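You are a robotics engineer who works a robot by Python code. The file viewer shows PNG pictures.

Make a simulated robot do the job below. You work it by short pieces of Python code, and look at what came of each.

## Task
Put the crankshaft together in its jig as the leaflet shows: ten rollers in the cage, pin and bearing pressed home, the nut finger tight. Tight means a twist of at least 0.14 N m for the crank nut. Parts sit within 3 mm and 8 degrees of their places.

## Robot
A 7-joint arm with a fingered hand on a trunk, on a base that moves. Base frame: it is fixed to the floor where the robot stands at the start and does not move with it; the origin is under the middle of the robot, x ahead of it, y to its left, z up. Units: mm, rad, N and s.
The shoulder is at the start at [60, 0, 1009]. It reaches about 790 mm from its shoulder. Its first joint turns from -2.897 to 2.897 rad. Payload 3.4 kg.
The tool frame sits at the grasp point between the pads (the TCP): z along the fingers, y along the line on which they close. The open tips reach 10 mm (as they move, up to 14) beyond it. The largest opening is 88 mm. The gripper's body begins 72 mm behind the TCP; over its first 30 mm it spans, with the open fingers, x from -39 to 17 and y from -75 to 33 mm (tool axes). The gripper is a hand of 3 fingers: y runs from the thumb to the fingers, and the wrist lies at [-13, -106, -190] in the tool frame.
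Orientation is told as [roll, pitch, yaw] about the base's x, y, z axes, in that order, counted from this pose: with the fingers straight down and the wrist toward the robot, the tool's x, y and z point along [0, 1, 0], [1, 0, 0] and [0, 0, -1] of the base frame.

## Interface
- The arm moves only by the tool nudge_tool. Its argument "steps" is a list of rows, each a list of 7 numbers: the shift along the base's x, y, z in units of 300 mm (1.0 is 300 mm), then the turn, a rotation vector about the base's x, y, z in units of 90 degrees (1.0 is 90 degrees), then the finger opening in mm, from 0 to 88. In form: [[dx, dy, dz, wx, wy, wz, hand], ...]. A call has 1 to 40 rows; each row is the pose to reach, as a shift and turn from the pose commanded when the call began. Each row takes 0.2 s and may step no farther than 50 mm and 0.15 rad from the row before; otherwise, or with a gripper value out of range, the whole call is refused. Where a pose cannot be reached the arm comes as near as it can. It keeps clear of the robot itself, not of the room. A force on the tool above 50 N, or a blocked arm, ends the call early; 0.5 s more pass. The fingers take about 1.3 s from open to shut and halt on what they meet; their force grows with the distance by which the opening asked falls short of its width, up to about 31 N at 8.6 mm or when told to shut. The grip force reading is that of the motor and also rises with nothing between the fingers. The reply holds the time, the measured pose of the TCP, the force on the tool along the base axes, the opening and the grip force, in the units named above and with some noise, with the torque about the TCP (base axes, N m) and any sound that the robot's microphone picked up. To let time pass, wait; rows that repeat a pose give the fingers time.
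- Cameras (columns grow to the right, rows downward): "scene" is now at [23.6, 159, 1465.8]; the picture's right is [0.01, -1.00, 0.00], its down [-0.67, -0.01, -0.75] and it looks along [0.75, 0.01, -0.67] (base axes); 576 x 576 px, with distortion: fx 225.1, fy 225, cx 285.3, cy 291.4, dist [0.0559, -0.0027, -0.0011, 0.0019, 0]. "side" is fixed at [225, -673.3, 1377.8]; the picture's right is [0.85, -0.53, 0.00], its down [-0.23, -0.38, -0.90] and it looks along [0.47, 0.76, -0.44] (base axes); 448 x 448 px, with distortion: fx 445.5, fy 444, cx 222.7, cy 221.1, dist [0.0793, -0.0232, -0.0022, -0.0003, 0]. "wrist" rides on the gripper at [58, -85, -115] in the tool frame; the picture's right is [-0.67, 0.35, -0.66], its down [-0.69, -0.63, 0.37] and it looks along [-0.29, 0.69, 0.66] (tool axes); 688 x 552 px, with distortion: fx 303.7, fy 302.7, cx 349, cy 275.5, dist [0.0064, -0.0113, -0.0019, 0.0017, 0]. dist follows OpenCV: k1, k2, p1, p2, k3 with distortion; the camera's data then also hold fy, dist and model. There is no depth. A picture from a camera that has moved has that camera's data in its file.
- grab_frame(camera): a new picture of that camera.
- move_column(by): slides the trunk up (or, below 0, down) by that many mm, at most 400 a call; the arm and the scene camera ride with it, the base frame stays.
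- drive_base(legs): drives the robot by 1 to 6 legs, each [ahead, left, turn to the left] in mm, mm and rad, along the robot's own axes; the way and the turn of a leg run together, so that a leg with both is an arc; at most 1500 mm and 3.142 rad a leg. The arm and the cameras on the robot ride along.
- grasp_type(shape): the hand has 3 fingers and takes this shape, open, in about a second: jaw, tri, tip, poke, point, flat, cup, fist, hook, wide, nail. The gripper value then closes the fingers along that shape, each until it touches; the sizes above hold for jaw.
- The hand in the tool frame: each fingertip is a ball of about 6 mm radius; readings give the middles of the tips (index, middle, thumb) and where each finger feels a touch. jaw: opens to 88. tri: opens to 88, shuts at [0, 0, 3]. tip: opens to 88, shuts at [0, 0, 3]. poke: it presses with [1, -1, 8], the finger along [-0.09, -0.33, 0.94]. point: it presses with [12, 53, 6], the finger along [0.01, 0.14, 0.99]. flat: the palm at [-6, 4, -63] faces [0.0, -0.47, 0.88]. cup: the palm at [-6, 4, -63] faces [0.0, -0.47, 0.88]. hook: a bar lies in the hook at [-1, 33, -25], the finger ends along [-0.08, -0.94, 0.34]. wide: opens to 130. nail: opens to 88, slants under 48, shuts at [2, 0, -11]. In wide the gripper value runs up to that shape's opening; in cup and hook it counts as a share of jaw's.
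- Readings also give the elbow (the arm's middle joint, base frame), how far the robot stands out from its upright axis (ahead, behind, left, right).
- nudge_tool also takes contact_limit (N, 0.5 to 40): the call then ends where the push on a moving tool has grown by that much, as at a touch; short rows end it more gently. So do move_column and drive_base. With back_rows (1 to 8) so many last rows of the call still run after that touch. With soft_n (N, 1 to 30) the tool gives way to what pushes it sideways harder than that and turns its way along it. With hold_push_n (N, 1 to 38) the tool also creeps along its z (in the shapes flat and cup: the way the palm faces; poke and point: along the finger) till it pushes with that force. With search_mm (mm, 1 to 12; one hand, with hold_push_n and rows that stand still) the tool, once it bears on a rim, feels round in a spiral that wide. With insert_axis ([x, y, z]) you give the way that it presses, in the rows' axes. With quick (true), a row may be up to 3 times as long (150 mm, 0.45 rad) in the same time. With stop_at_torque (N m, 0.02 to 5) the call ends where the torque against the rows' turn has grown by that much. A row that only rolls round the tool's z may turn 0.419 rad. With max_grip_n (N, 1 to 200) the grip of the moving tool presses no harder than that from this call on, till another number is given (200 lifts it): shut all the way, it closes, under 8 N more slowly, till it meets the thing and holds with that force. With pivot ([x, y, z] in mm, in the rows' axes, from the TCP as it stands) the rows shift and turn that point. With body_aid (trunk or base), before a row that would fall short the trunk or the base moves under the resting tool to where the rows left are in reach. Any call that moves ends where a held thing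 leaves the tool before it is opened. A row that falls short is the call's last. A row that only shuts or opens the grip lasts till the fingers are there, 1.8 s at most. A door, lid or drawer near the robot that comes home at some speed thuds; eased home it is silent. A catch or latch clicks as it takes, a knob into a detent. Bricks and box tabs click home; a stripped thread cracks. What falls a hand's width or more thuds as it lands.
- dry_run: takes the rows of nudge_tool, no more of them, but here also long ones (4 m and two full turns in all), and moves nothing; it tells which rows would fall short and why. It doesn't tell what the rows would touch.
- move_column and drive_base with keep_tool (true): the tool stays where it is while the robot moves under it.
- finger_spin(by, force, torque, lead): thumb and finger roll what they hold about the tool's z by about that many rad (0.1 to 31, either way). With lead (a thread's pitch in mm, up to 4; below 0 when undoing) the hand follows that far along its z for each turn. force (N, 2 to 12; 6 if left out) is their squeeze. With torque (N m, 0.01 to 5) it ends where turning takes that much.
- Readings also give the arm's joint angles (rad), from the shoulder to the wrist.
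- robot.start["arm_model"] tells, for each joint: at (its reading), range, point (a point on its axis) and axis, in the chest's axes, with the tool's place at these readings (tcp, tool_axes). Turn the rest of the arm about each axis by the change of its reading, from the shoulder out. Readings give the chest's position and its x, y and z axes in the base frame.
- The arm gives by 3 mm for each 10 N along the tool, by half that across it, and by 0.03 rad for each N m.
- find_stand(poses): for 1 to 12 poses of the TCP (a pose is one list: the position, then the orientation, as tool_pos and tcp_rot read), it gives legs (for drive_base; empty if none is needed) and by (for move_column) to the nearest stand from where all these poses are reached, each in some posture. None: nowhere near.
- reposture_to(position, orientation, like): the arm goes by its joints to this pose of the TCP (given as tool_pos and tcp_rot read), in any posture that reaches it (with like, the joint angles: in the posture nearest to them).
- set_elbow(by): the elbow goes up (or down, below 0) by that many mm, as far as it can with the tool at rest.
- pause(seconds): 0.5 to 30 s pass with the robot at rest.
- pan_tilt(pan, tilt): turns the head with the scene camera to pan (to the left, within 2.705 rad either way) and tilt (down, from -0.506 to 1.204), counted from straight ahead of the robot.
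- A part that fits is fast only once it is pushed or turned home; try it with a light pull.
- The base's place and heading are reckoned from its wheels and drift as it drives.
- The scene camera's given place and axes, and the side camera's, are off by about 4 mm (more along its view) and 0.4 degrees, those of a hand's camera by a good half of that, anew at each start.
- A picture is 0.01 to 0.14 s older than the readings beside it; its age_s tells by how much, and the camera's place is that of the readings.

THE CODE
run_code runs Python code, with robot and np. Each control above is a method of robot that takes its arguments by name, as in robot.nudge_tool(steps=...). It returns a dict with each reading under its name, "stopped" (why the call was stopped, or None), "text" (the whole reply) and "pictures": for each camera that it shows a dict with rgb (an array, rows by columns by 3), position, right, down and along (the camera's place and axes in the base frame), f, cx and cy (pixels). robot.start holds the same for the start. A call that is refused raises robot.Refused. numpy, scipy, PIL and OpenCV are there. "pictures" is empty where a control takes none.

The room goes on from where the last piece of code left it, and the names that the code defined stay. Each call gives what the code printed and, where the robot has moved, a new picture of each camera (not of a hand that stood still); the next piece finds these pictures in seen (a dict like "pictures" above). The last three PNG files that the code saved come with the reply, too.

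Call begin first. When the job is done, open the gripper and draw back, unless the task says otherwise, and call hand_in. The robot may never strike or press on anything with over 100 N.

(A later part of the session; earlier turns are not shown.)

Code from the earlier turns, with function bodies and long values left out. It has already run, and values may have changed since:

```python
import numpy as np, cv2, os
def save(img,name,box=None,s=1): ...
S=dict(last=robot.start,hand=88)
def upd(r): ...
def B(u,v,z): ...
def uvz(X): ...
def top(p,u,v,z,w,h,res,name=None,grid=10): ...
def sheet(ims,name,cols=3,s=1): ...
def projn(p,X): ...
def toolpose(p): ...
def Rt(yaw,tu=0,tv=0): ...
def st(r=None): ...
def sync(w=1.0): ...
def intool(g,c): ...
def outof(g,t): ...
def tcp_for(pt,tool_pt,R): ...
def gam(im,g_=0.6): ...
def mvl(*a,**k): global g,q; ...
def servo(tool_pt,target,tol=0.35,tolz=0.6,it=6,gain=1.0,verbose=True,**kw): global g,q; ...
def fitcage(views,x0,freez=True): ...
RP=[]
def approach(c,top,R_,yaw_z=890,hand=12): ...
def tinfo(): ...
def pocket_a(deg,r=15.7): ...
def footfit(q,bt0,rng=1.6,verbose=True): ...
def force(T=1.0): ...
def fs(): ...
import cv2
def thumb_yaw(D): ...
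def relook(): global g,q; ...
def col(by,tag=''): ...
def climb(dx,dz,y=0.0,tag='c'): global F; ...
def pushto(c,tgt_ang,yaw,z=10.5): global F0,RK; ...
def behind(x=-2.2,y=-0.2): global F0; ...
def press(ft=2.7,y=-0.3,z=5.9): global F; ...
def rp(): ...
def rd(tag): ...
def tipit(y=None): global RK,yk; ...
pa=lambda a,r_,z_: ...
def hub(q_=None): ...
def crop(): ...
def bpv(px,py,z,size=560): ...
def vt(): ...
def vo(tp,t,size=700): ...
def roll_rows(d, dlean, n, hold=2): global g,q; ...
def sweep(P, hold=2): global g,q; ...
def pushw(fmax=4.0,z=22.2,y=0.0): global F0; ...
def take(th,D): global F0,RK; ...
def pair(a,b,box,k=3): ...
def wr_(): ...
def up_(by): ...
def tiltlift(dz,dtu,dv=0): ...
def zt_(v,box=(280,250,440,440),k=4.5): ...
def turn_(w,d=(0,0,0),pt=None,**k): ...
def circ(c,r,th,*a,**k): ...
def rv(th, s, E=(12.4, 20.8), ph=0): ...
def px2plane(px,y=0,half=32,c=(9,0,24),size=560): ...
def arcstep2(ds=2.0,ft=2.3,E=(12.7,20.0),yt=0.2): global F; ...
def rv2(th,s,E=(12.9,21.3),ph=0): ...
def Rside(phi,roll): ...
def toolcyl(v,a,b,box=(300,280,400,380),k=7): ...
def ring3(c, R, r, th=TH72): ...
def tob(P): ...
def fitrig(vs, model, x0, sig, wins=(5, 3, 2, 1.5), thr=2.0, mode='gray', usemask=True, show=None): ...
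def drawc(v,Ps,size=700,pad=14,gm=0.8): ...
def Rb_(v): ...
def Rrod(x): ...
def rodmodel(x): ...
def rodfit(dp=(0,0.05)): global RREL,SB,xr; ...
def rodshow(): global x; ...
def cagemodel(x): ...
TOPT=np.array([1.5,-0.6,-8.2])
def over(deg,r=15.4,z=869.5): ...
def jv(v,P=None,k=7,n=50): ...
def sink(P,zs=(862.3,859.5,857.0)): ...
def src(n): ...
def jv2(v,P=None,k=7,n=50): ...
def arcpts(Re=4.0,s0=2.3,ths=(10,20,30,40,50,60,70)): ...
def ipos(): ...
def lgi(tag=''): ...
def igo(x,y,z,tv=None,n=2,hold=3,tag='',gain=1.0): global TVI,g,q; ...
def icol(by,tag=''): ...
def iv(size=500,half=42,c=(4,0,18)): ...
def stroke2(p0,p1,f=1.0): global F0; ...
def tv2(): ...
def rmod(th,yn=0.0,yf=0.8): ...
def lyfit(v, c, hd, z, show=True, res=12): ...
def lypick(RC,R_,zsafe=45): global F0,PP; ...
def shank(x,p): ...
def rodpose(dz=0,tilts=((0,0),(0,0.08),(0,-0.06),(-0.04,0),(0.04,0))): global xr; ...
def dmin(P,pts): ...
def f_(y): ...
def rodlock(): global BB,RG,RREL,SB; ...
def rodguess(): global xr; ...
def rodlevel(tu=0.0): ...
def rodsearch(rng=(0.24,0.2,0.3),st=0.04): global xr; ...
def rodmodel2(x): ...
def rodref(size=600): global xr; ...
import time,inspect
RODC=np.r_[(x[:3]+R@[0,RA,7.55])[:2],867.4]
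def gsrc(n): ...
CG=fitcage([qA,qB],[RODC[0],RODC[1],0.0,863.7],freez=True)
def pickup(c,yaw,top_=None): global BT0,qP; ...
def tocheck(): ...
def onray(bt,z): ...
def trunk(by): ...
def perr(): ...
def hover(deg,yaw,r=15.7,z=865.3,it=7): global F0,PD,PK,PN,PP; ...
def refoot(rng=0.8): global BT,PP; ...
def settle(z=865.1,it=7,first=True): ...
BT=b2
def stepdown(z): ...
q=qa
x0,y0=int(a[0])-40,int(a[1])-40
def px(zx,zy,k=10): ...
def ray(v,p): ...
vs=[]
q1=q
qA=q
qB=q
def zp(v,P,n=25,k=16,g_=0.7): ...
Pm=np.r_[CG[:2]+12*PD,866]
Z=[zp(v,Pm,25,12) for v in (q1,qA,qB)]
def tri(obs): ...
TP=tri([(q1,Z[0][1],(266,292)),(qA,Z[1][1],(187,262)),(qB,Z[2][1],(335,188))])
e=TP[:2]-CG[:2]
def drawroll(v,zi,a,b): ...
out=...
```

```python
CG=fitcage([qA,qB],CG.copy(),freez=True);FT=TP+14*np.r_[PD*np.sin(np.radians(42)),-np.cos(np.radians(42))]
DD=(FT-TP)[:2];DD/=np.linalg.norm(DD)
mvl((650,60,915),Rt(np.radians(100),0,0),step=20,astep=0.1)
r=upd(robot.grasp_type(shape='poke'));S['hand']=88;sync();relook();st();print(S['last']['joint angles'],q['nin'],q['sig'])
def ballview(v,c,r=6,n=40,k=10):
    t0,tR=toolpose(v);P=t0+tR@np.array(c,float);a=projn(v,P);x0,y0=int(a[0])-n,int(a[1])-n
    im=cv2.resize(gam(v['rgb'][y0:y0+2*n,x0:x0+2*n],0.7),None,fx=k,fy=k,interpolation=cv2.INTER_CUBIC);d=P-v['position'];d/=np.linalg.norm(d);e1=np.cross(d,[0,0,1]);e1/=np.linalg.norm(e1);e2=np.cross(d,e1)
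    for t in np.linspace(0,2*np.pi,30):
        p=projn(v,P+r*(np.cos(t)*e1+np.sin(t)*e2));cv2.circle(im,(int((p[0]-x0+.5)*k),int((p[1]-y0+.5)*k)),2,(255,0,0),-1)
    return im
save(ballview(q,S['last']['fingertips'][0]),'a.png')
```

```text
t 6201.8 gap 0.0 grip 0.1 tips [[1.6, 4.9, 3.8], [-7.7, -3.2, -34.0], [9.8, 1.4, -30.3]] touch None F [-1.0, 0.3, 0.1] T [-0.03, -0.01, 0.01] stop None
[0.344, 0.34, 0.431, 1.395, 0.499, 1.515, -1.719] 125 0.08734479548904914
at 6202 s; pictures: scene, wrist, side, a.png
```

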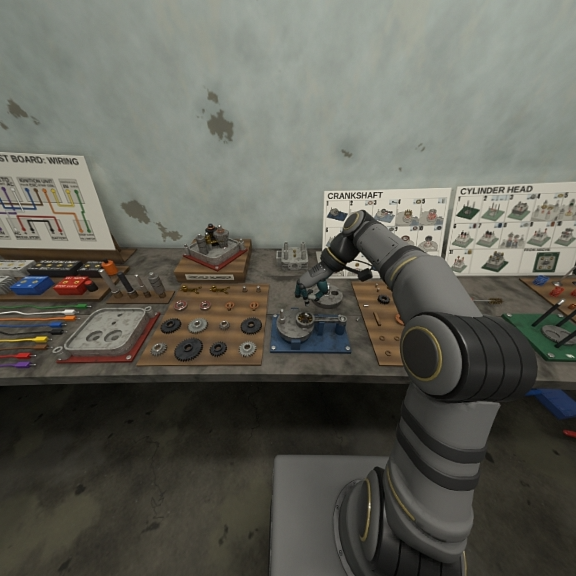

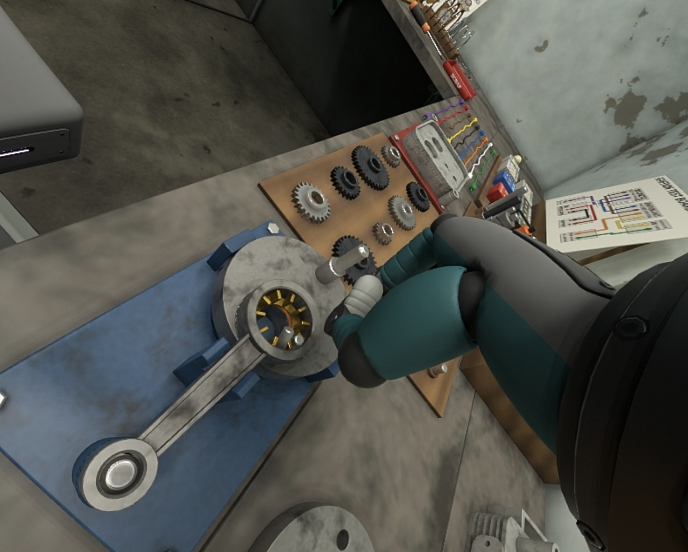

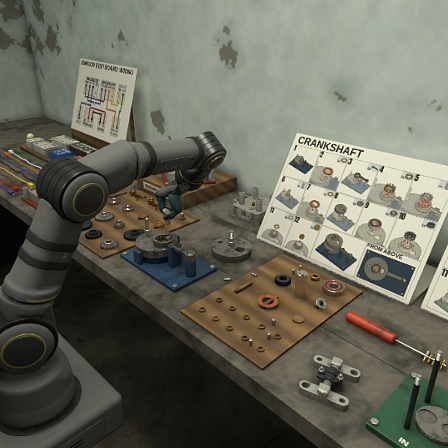

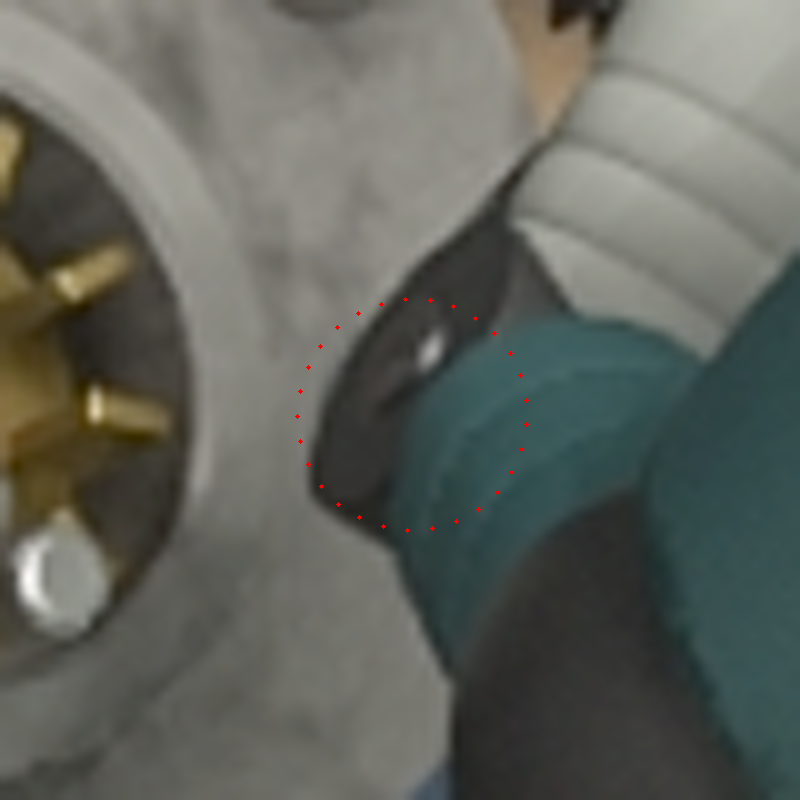

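```python
r=upd(robot.grasp_type(shape='tip'));S['hand']=88;sync();mvl(hand=52,hold=4,max_grip_n=20)
R_=Rt(np.radians(125),0,0);IB=np.array(S['last']['fingertips'][0],float);print(S['last']['fingertips'])
P0=np.r_[TP[:2]-DD*11.5,867.3]
mvl(tcp_for(P0+[0,0,22],IB,R_),R_,step=15,astep=0.1);tinfo();print(S['last']['joint angles'],q['nin'],q['sig'],outof(q,IB),P0)
save(ballview(q,S['last']['fingertips'][0],n=50,k=9),'a.png')
```

```text
[[0.3, 32.8, 3.8], [-8.0, -3.2, -38.8], [-0.2, -32.2, 1.7]]
  t 6206.0 gap 51.4 grip 0.0 tips [ 0.3 32.8  3.8] [ -0.2 -32.2   1.7] touch None F [-0.1, -0.29, 0.0] 
[0.288, 0.552, 0.475, 1.159, 0.339, 1.775, -2.002] 51 0.14381962227426295 [635.12  73.83 891.3 ] [634.66  73.07 867.3 ]
at 6206 s; pictures: scene, wrist, side, a.png
```

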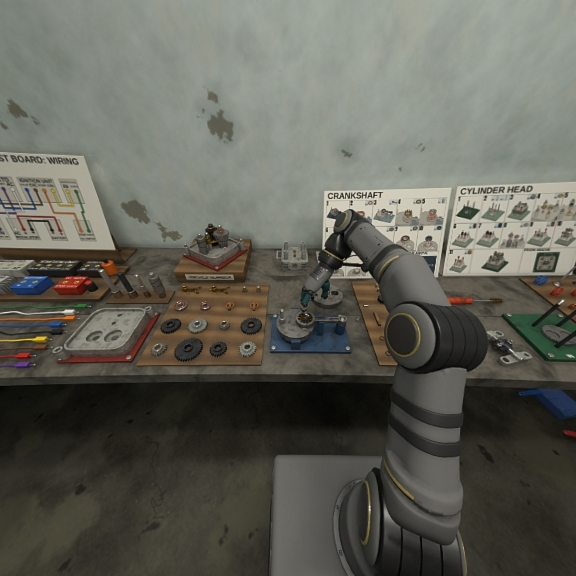

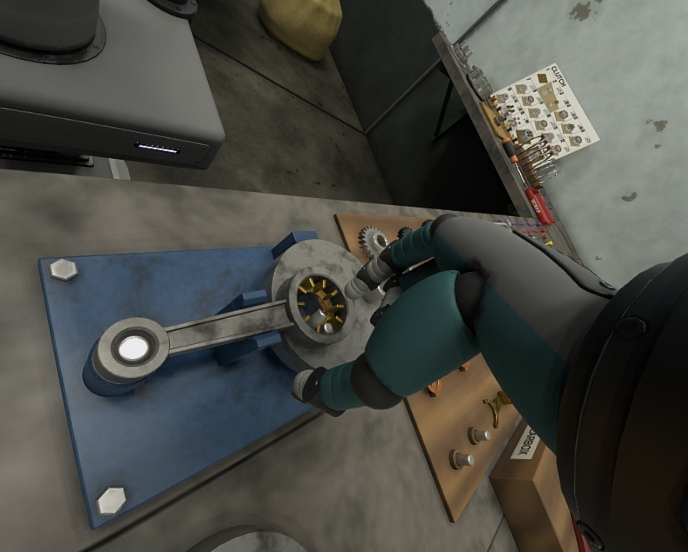

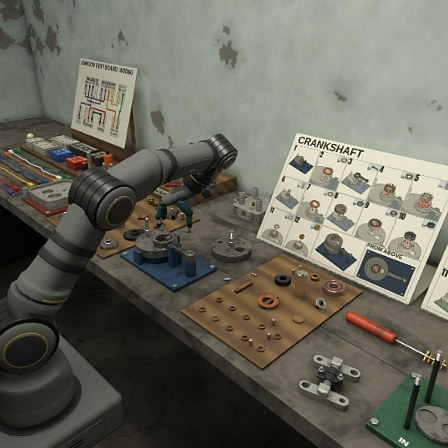

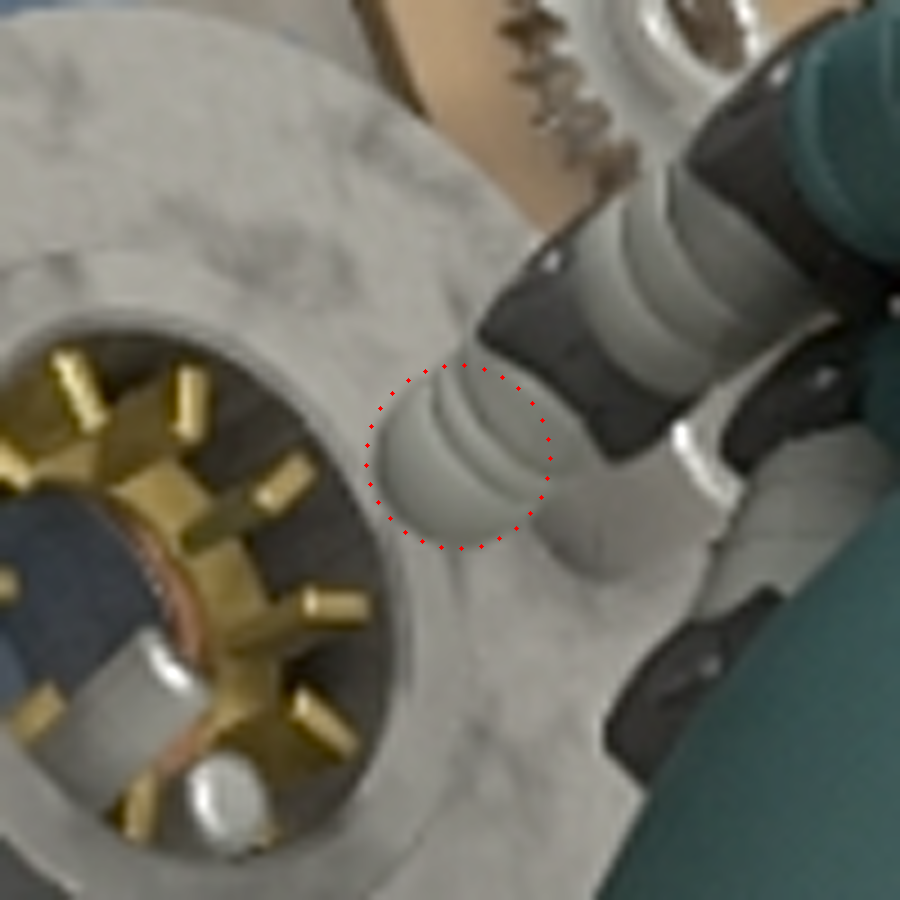

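```python
IB=np.array([0.2,32.6,3.5]);PP=IB
mvl(d=P0+[0,0,10]-outof(q,IB),step=5);servo(IB,P0+[0,0,9],tol=0.6,tolz=1.5,it=3,verbose=False);F0=force(0.6)
mvl(d=P0-outof(q,IB),step=2,contact_limit=2);print(servo(IB,P0,tol=0.6,tolz=0.5,it=3,verbose=False,step=1.5));tinfo()
def rview(): return zp(q,Pm,32,9)[0]
ims=[rview()]
def pushto(s,z=867.3):
    T=np.r_[TP[:2]+DD*s,z];mvl(d=T-outof(q,IB),step=0.7,w=0.1);c=outof(q,IB);print('s %.2f t %.2f z %.2f'%((c[:2]-TP[:2])@DD,np.cross(DD,c[:2]-TP[:2]),c[2]),S['last'].get('touch'),(fs()-F0).round(1));return rview()
ims+=[pushto(s) for s in (-9.5,-8.0)]
sheet(ims,'a.png',3)
```

```text
loc in 29/54 sig 0.18 d [ 0.24 -1.18 -0.19]
[ 0.53 -0.07 -0.01]
  t 6210.3 gap 51.4 grip 0.0 tips [ 0.3 32.8  3.8] [ -0.2 -32.2   1.7] touch None F [0.2, -0.36, -0.22] 
loc in 25/44 sig 0.15 d [ 0.91 -0.28  0.82]
s -9.57 t 0.52 z 867.55 None [ 0.2  0.4 -0.1]
loc in 29/46 sig 0.14 d [-0.02 -0.84 -0.46]
s -7.49 t 0.45 z 867.60 None [-0.5  0.5 -0.2]
at 6213 s; pictures: scene, wrist, side, a.png
```

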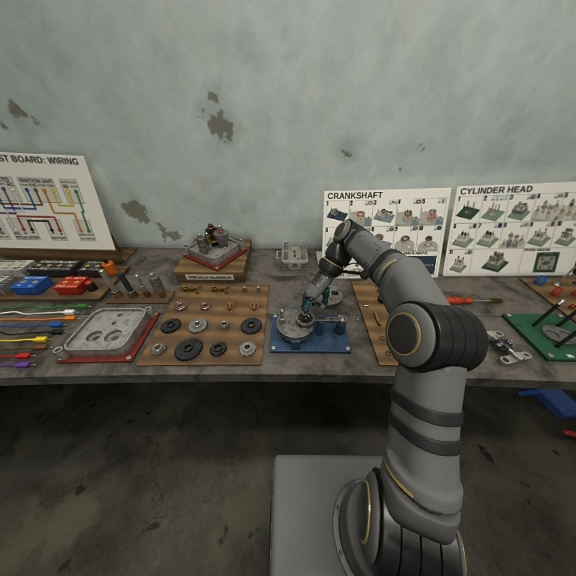

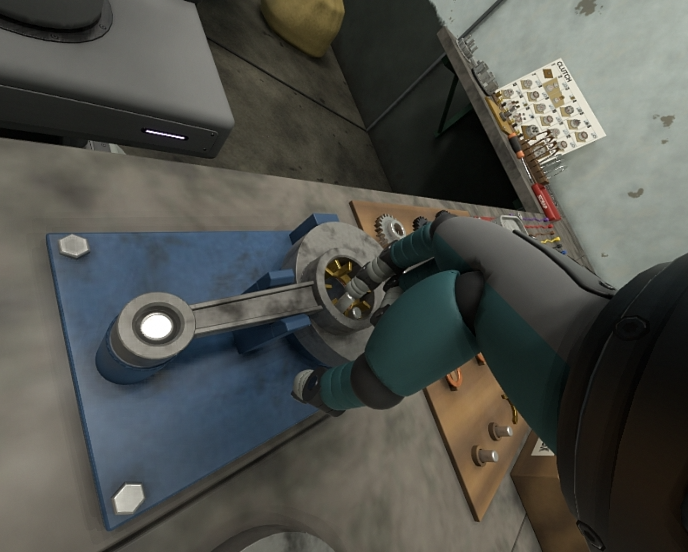

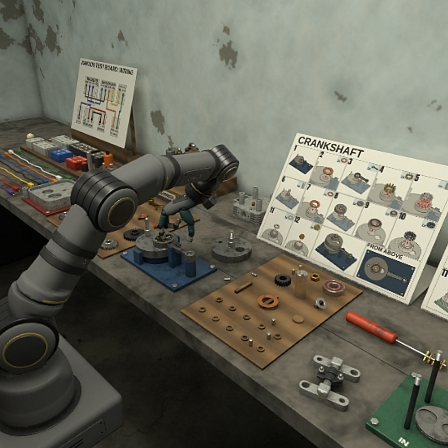

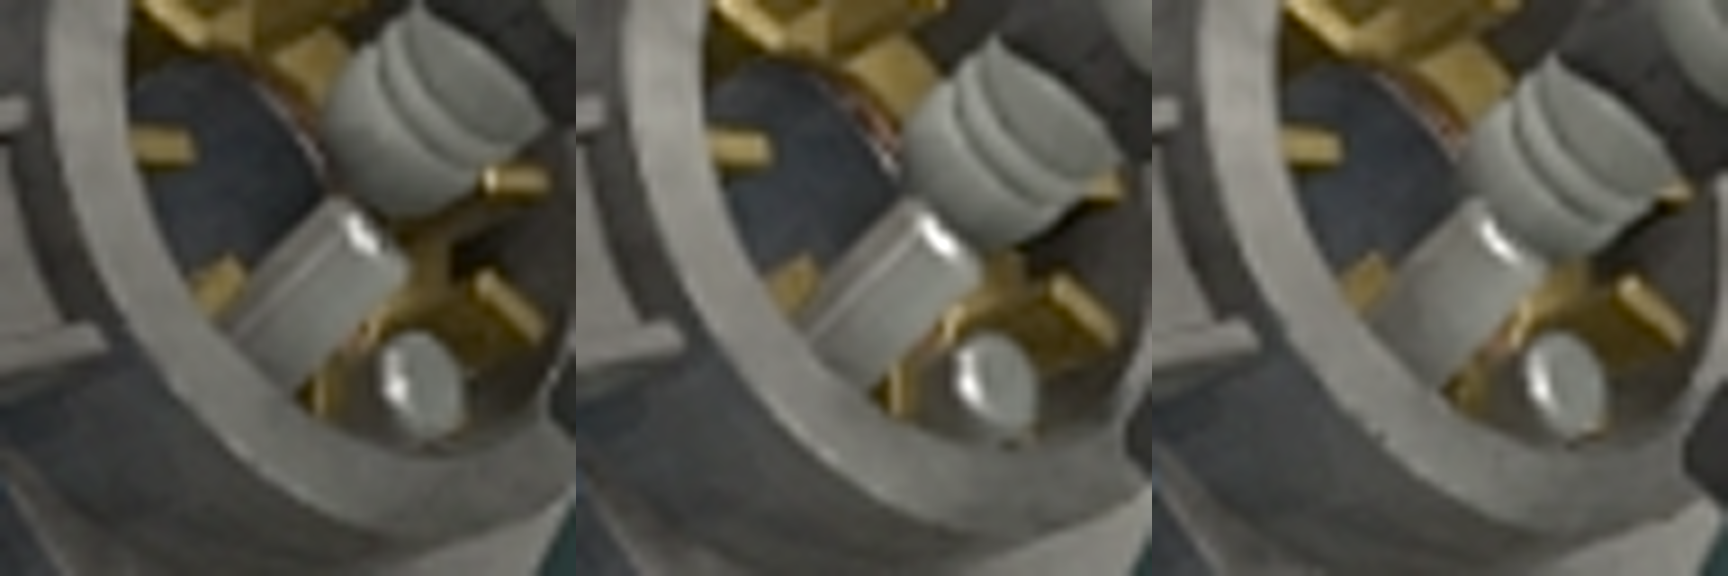

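```python
ims=[pushto(s,867.5) for s in (-6.0,-4.5,-3.2)]
sheet(ims,'a.png',3)
```

```text
s -5.86 t 0.09 z 866.63 None [-0.1  0.2 -0.4]
s -4.11 t -0.15 z 868.57 None [0.3 0.  0.1]
s -3.65 t -0.64 z 867.04 None [-0.1  0.3 -0.1]
at 6217 s; pictures: scene, wrist, side, a.png
```

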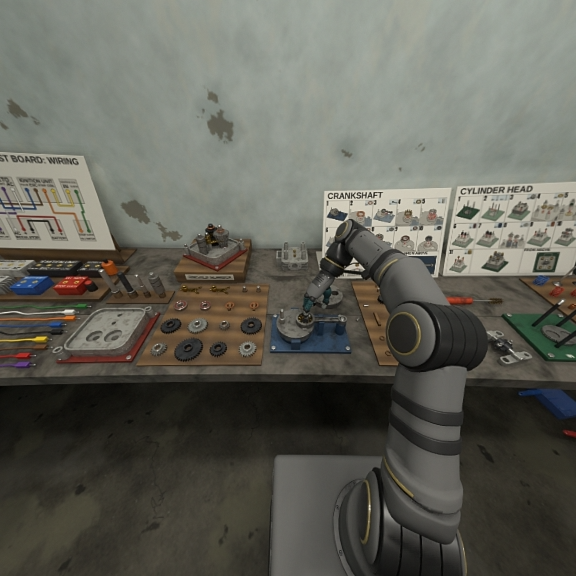

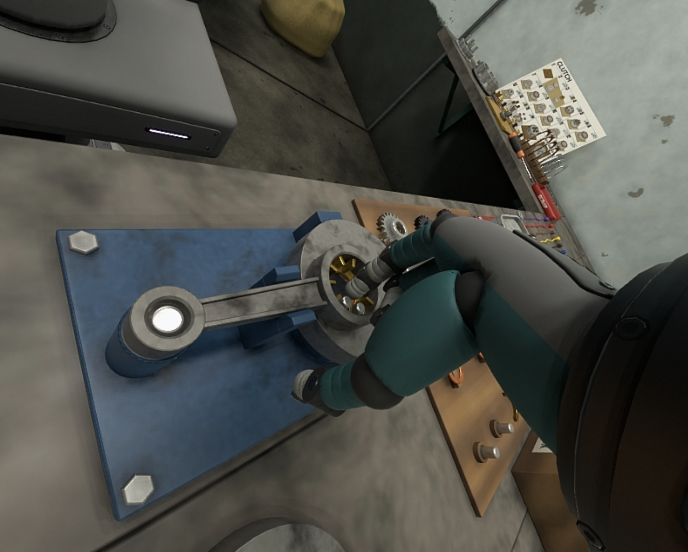

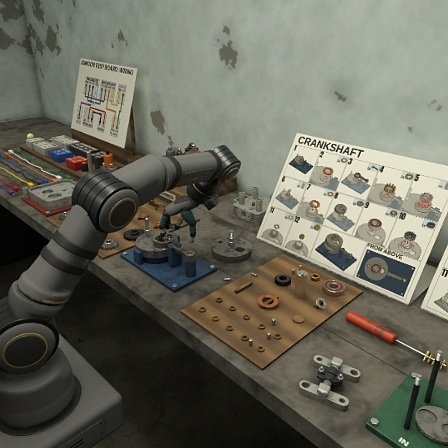

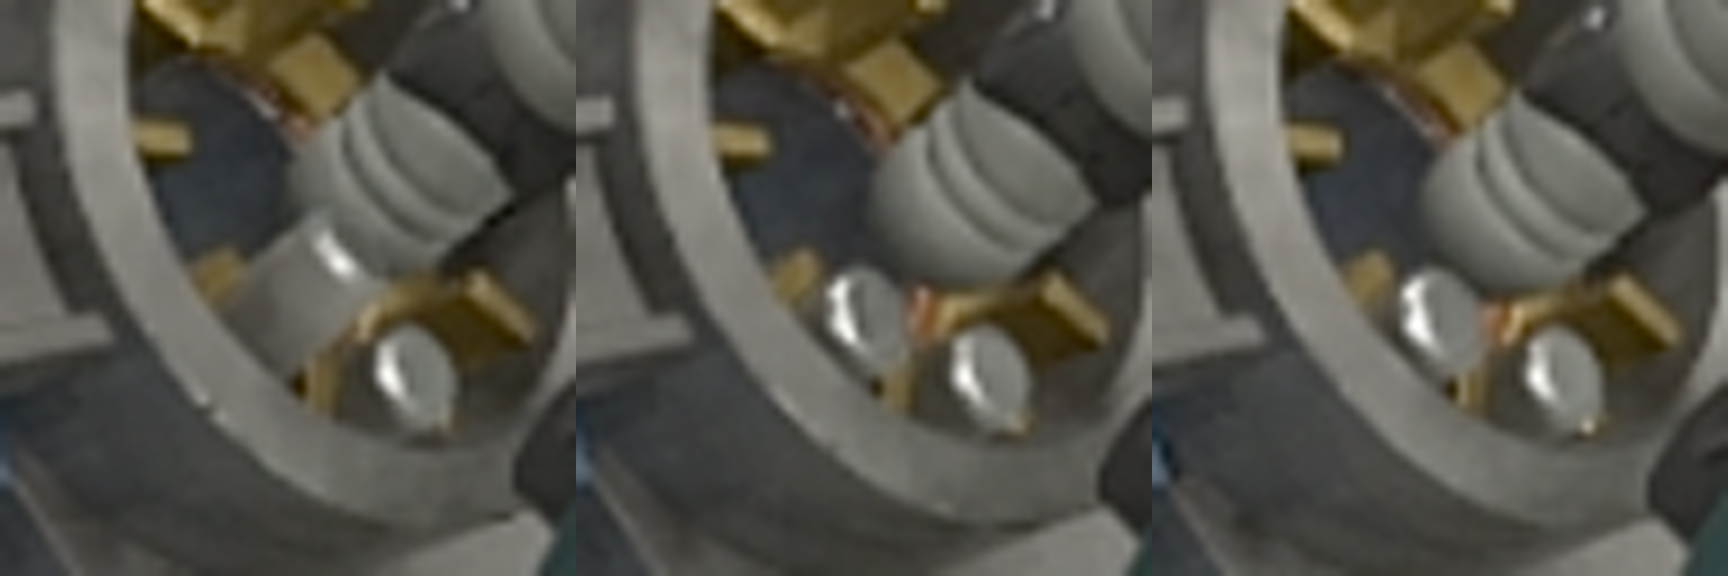

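```python
mvl(d=np.r_[-DD*3.5,0],step=1.5);mvl(d=(0,0,32),step=6)
def cageview():
    global CG,qA,qB
    R_=Rt(0,0,0);mvl((705,15,915),R_,step=25,astep=0.14);qA=q;mvl((680,-10,905));qB=q
    CG=fitcage([qA,qB],CG.copy(),freez=False);CG[3]=863.7;print('CG',CG,np.degrees(CG[2]))
    return gam(top(qA,635,69,865,56,56,11,grid=5),0.8)
CG[3]=863.7;im=cageview();r=upd(robot.grasp_type(shape='nail'));S['hand']=88;sync()
def pickup(c,yaw):
    global qP,BT
    t=approach(c,TOPT,Rt(yaw,0,-0.02));a=q
    mvl(hand=0,max_grip_n=2.5,hold=6);qP=q
    mvl(d=(0,0,12),step=4);tinfo()
    if not S['last'].get('touch'): raise RuntimeError('no roller')
    tocheck();BT=footfit(q,np.array([1.6,-0.2,6.3]),rng=2.0)
    return cv2.resize(toolcyl(q,BT,[1.7,-0.3,-7.5],(310,300,370,360),10),(616,616))
t0=time.time(); im2=pickup(RP[5],0.6); print(time.time()-t0)
sheet([im[:616,:616],im2],'a.png',2)
```

```text
CG [635.24  69.53   0.05 863.7 ] 2.936168781700411
pick err [0.32 0.32 0.3 ] top in tool [ 1.58 -0.15 -8.5 ] sig 0.14
  t 6236.5 gap 2.7 grip 2.0 tips [  2.9   6.8 -10.3] [  1.8  -9.2 -12.4] touch [[1.9, 2.5, -5.7], None, [2.2, -4.4, -4.9]] F [-0.33, 0.12, -0.22] 
  t 6240.9 gap 1.3 grip 2.9 tips [  2.9   6.8 -10.3] [  1.4  -8.  -11. ] touch [[4.2, 2.1, -4.6], None, [4.0, -5.5, -6.0]] F [-0.01, -0.28, -0.3] 
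  foot [-0.2  2.   6.3] score 11.6 med 8.4
24.883562326431274
at 6241 s; pictures: scene, wrist, side, a.png
```

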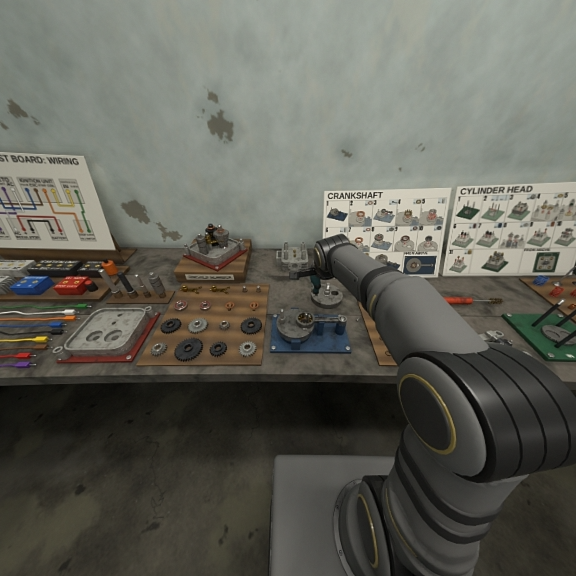

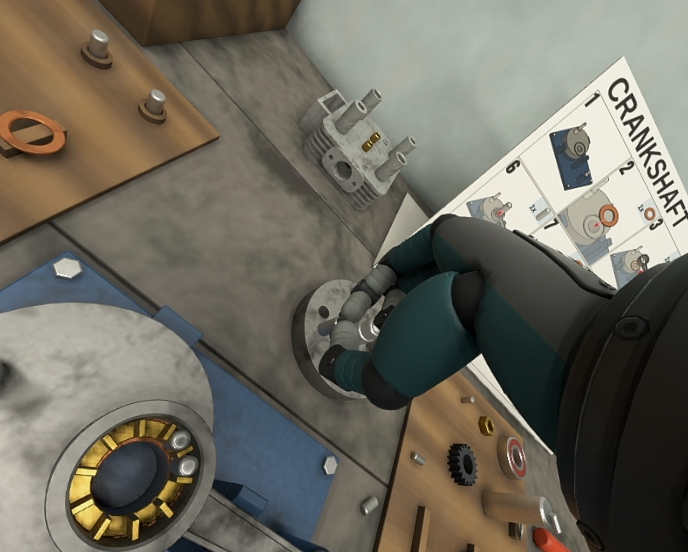

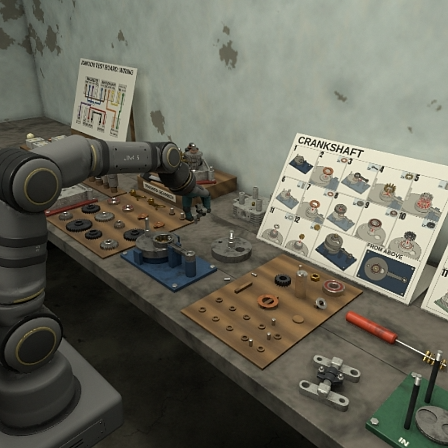

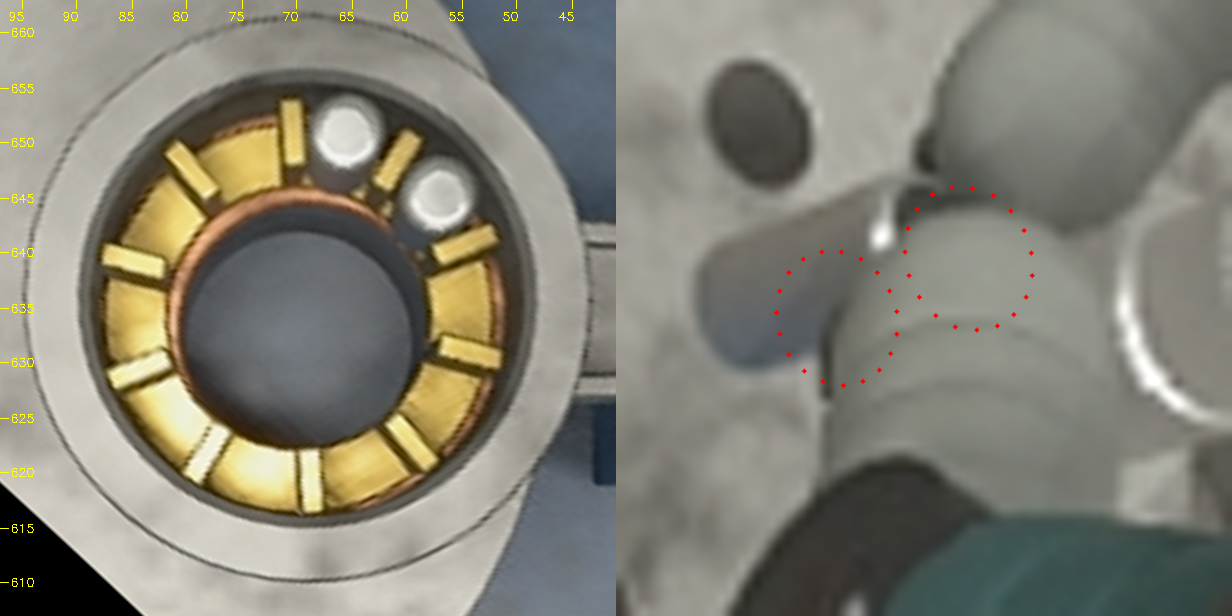

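```python
ims=[]
for z in (7.5,9.0):
    b=footfit(q,np.array([4.0,-1.0,z]),rng=2.6);ims.append(toolcyl(q,b,[b[0]-0.3,b[1],z-13.9],(310,300,370,360),12))
sheet(ims,'a.png',2)
```

```text
foot [ 4.27 -0.87  7.5 ] score 19.7 med 8.3
  foot [3.67 0.2  9.  ] score 19.7 med 7.8
at 6241 s; pictures: a.png
```

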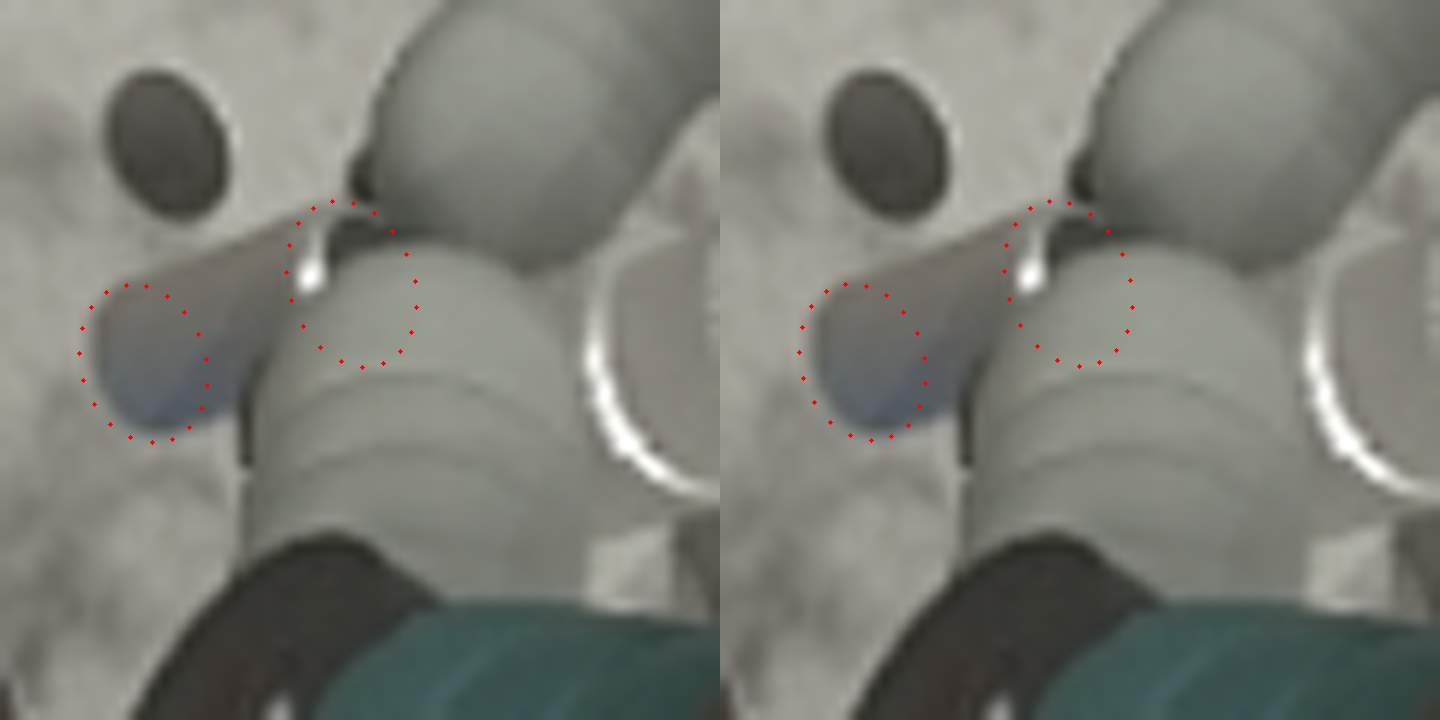

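```python
BT=np.array([4.35,-1.0,7.3]);PP=BT;SP=np.array([752,85,800.2])
R_=Rt(0,0,-0.02)
mvl(tcp_for(SP+[0,0,45],BT,R_),R_,step=25,hold=1);mvl(d=SP+[0,0,3.5]-outof(q,BT),step=14);tinfo();refoot(1.2);print(BT,outof(q,BT));q1=q
trunk(SP[2]+0.15-outof(q,BT)[2]);tinfo();refoot(1.2);print(BT,outof(q,BT));q2=q;RS=outof(q,BT)
mvl(hand=12,hold=4);q3=q
sheet([zt_(v,(290,280,400,390),5) for v in (q1,q2,q3)],'a.png',3)
```

```text
t 6243.0 gap 1.3 grip 2.5 tips [  2.9   6.8 -10.3] [  2.4  -8.3 -12.2] touch [[3.2, 1.6, -5.4], None, [4.0, -4.5, -5.7]] F [0.21, 0.42, -0.01] 
[ 4.62 -1.2   7.3 ] [753.03  85.02 803.24]
  t 6243.7 gap 1.3 grip 2.3 tips [  2.9   6.8 -10.3] [  2.4  -8.3 -12.2] touch [[4.0, 1.9, -5.5], None, [4.1, -4.8, -5.1]] F [-0.7, 0.6, 0.4] 
[ 4.35 -1.07  7.3 ] [752.98  84.13 800.87]
at 6246 s; pictures: scene, wrist, side, a.png
```

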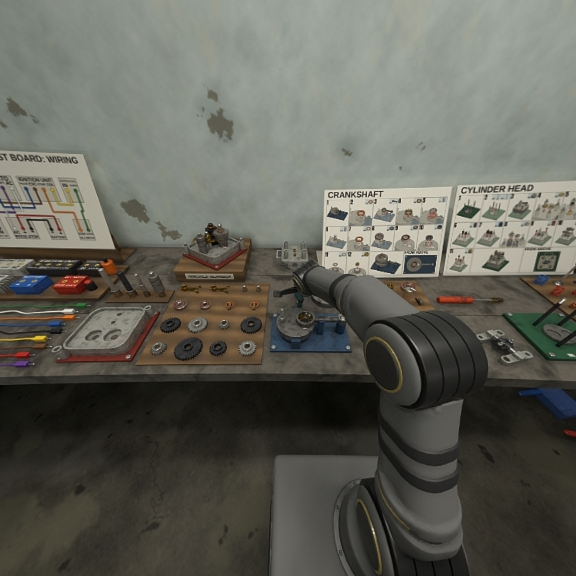

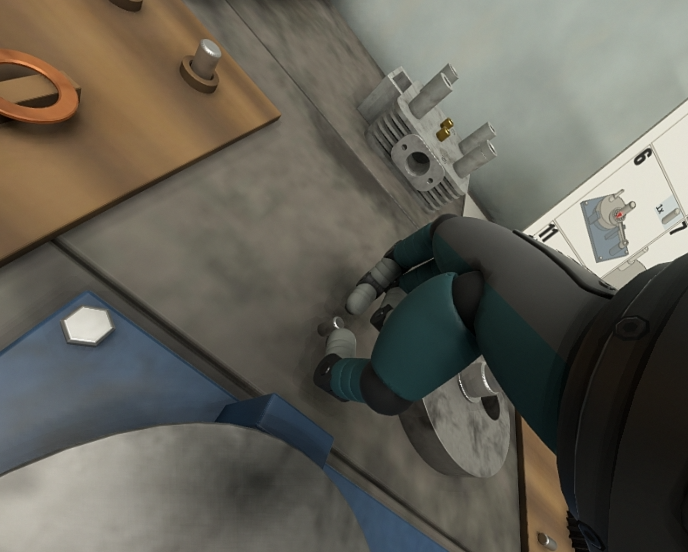

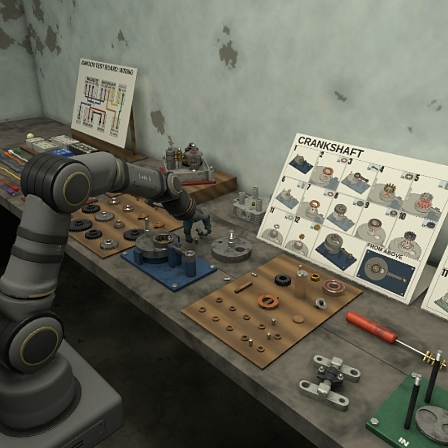

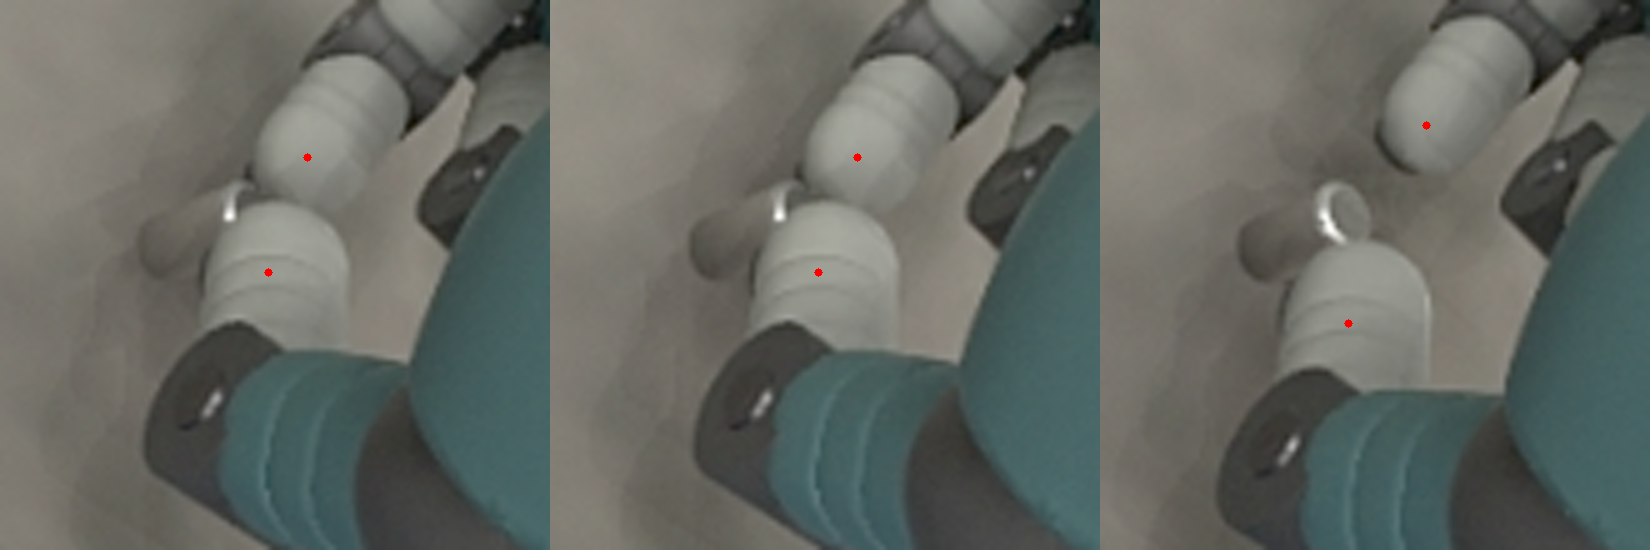

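```python
b=footfit(q,intool(q,(RS[0],RS[1],800.2)),rng=1.2);RS=outof(q,b);print(RS)
TOP2=np.array([2.0,-0.7,-10.0]);c=np.array([RS[0],RS[1],814.1])
mvl(hand=16,hold=3,max_grip_n=20)
e=servo(TOP2,c,tol=0.4,tolz=0.35,it=8,gain=0.85,verbose=False,step=2);print(e)
mvl(hand=0,max_grip_n=2.5,hold=6);tinfo();mvl(d=(0,0,12),step=4);tinfo()
tocheck();BT=footfit(q,np.array([2.2,-0.6,4.8]),rng=2.0);im=toolcyl(q,BT,[2,-0.5,-9.1],(310,300,370,360),10)
def hover(deg,yaw,r=15.65,zv=866.6,z=864.4,it=6):
    global PK,PD,PN,F0,PP
    PK=pocket_a(deg,r);PD=PK-CG[:2];PD/=np.linalg.norm(PD);PN=np.array([-PD[1],PD[0]]);PP=BT
    R_=Rt(np.radians(yaw),0,-0.02)
    mvl(tcp_for(np.r_[PK+PD*14,882],BT,R_),R_,step=20,astep=0.1)
    mvl(d=np.r_[PK,871.5]-outof(q,BT),step=6);mvl(d=np.r_[PK,869.5]-outof(q,BT),w=0);F0=force(0.5)
    for i in range(it):
        e,er,et,zz=perr();trunk(min(zv-zz,-1.3));d=refoot();e,er,et,zz=perr();print(' settle er %.2f et %.2f z %.2f'%(er,et,zz),'gap',S['last']['finger_gap'],'dfoot',d[:2])
        if not S['last'].get('touch'): print('LOST');return False
        if abs(et)<0.35 and abs(er)<0.55: return True
        mvl(d=np.r_[e*0.7,zv+1.7-zz],w=0)
    return False
ok=hover(21,21);print(ok,BT)
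sheet([im,jv(q,PK,k=10,n=30)],'a.png',2)
```

```text
foot [ 4.09 -0.75  8.04] score 18.3 med 10.6
[753.18  84.13 800.2 ]
[-0.22  0.27  0.26]
  t 6250.5 gap 2.9 grip 2.4 tips [  3.1   6.2 -10. ] [  1.8  -9.9 -12.3] touch [[2.5, 2.0, -8.5], None, [2.8, -5.1, -10.3]] F [0.12, -0.25, 0.21] 
  t 6251.8 gap 2.9 grip 2.5 tips [  3.1   6.2 -10. ] [  1.8  -9.9 -12.3] touch [[2.8, 2.8, -9.3], None, [2.5, -4.4, -9.2]] F [0.24, -0.04, 0.48] 
  t 6254.6 gap 3.0 grip 2.3 tips [  3.1   6.2 -10. ] [  1.8  -9.9 -12.3] touch [[3.1, 1.9, -9.1], None, [3.0, -5.5, -9.7]] F [-0.1, 0.09, -0.33] 
  foot [ 2.4 -2.   4.8] score 21.9 med 10.7
at [684.4   64.48 889.7 ] cmd [685.11  64.52 889.3 ] t 6255.9 gap 1.6 grip 2.4 tips [[2.3, 4.0, -11.5], [-6.6, -3.1, -44.5], [2.9, -8.6, -12.3]] touch None F [-0.7, -1.2, 0.3] T [-0.02, -0.02, -0.05] stop stopped in row 5: the held thing left the tool; the commanded pose is now the measured one
 settle er -0.01 et -1.11 z 866.13 gap 1.6 dfoot [1. 0.]
LOST
False [ 3.4 -2.   4.8]
at 6260 s; pictures: scene, wrist, side, a.png
```

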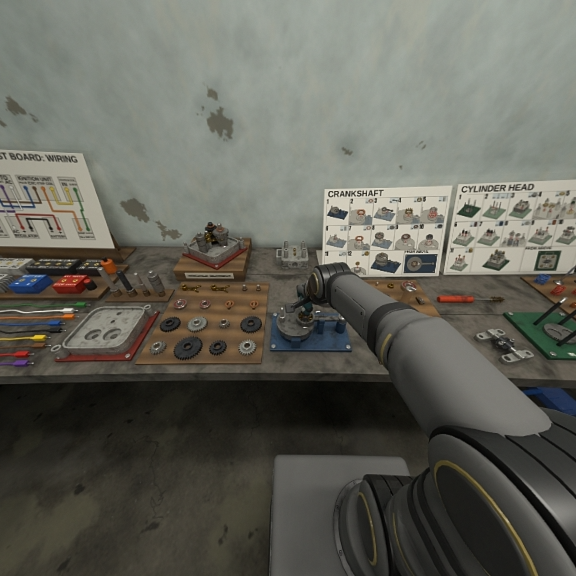

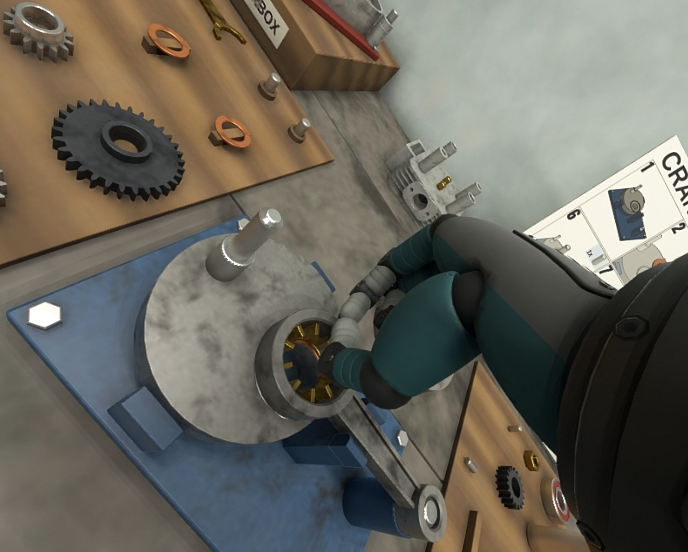

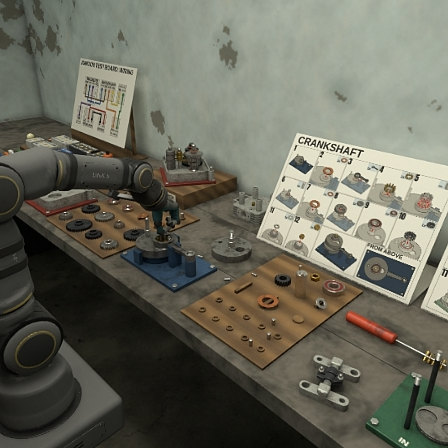

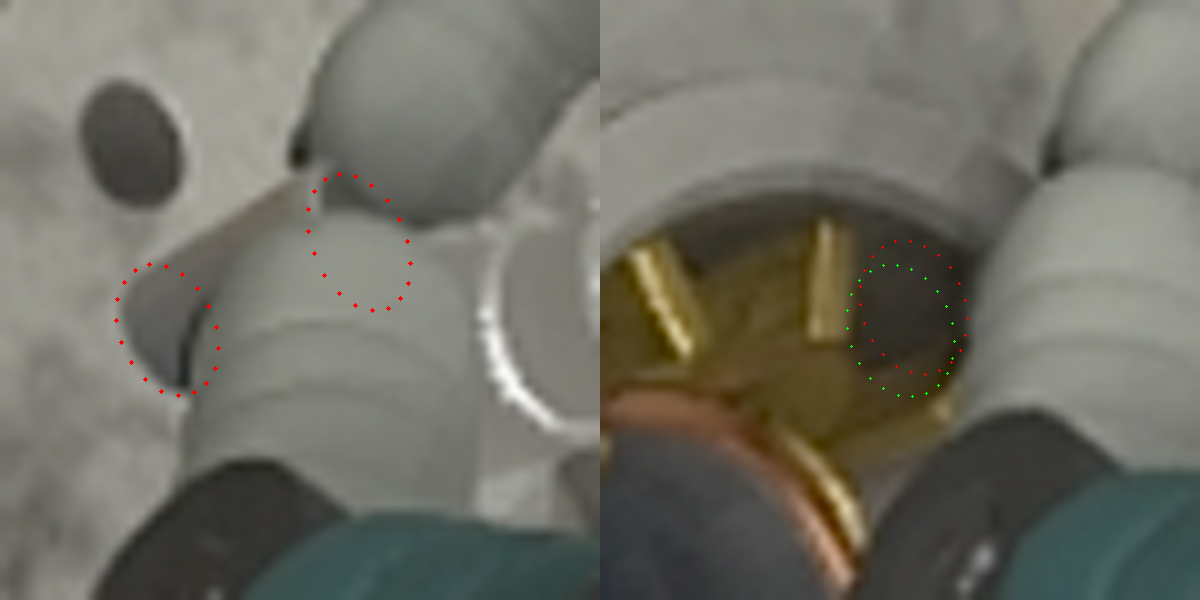

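```python
print([l for l in S['last']['text'].split('\n') if 'sound' in l.lower()])
mvl(d=(0,0,25),step=8);mvl((705,15,925),Rt(0,0,0),hand=30,step=25,astep=0.14);qA=q;mvl((790,15,935),step=25);qB=q
sheet([gam(top(qA,660,70,812,200,200,4.5,grid=20),0.8),gam(top(qB,740,70,804,200,200,4.5,grid=20),0.8)],'a.png',2)
```

```text
[]
at 6264 s; pictures: scene, wrist, side, a.png
```

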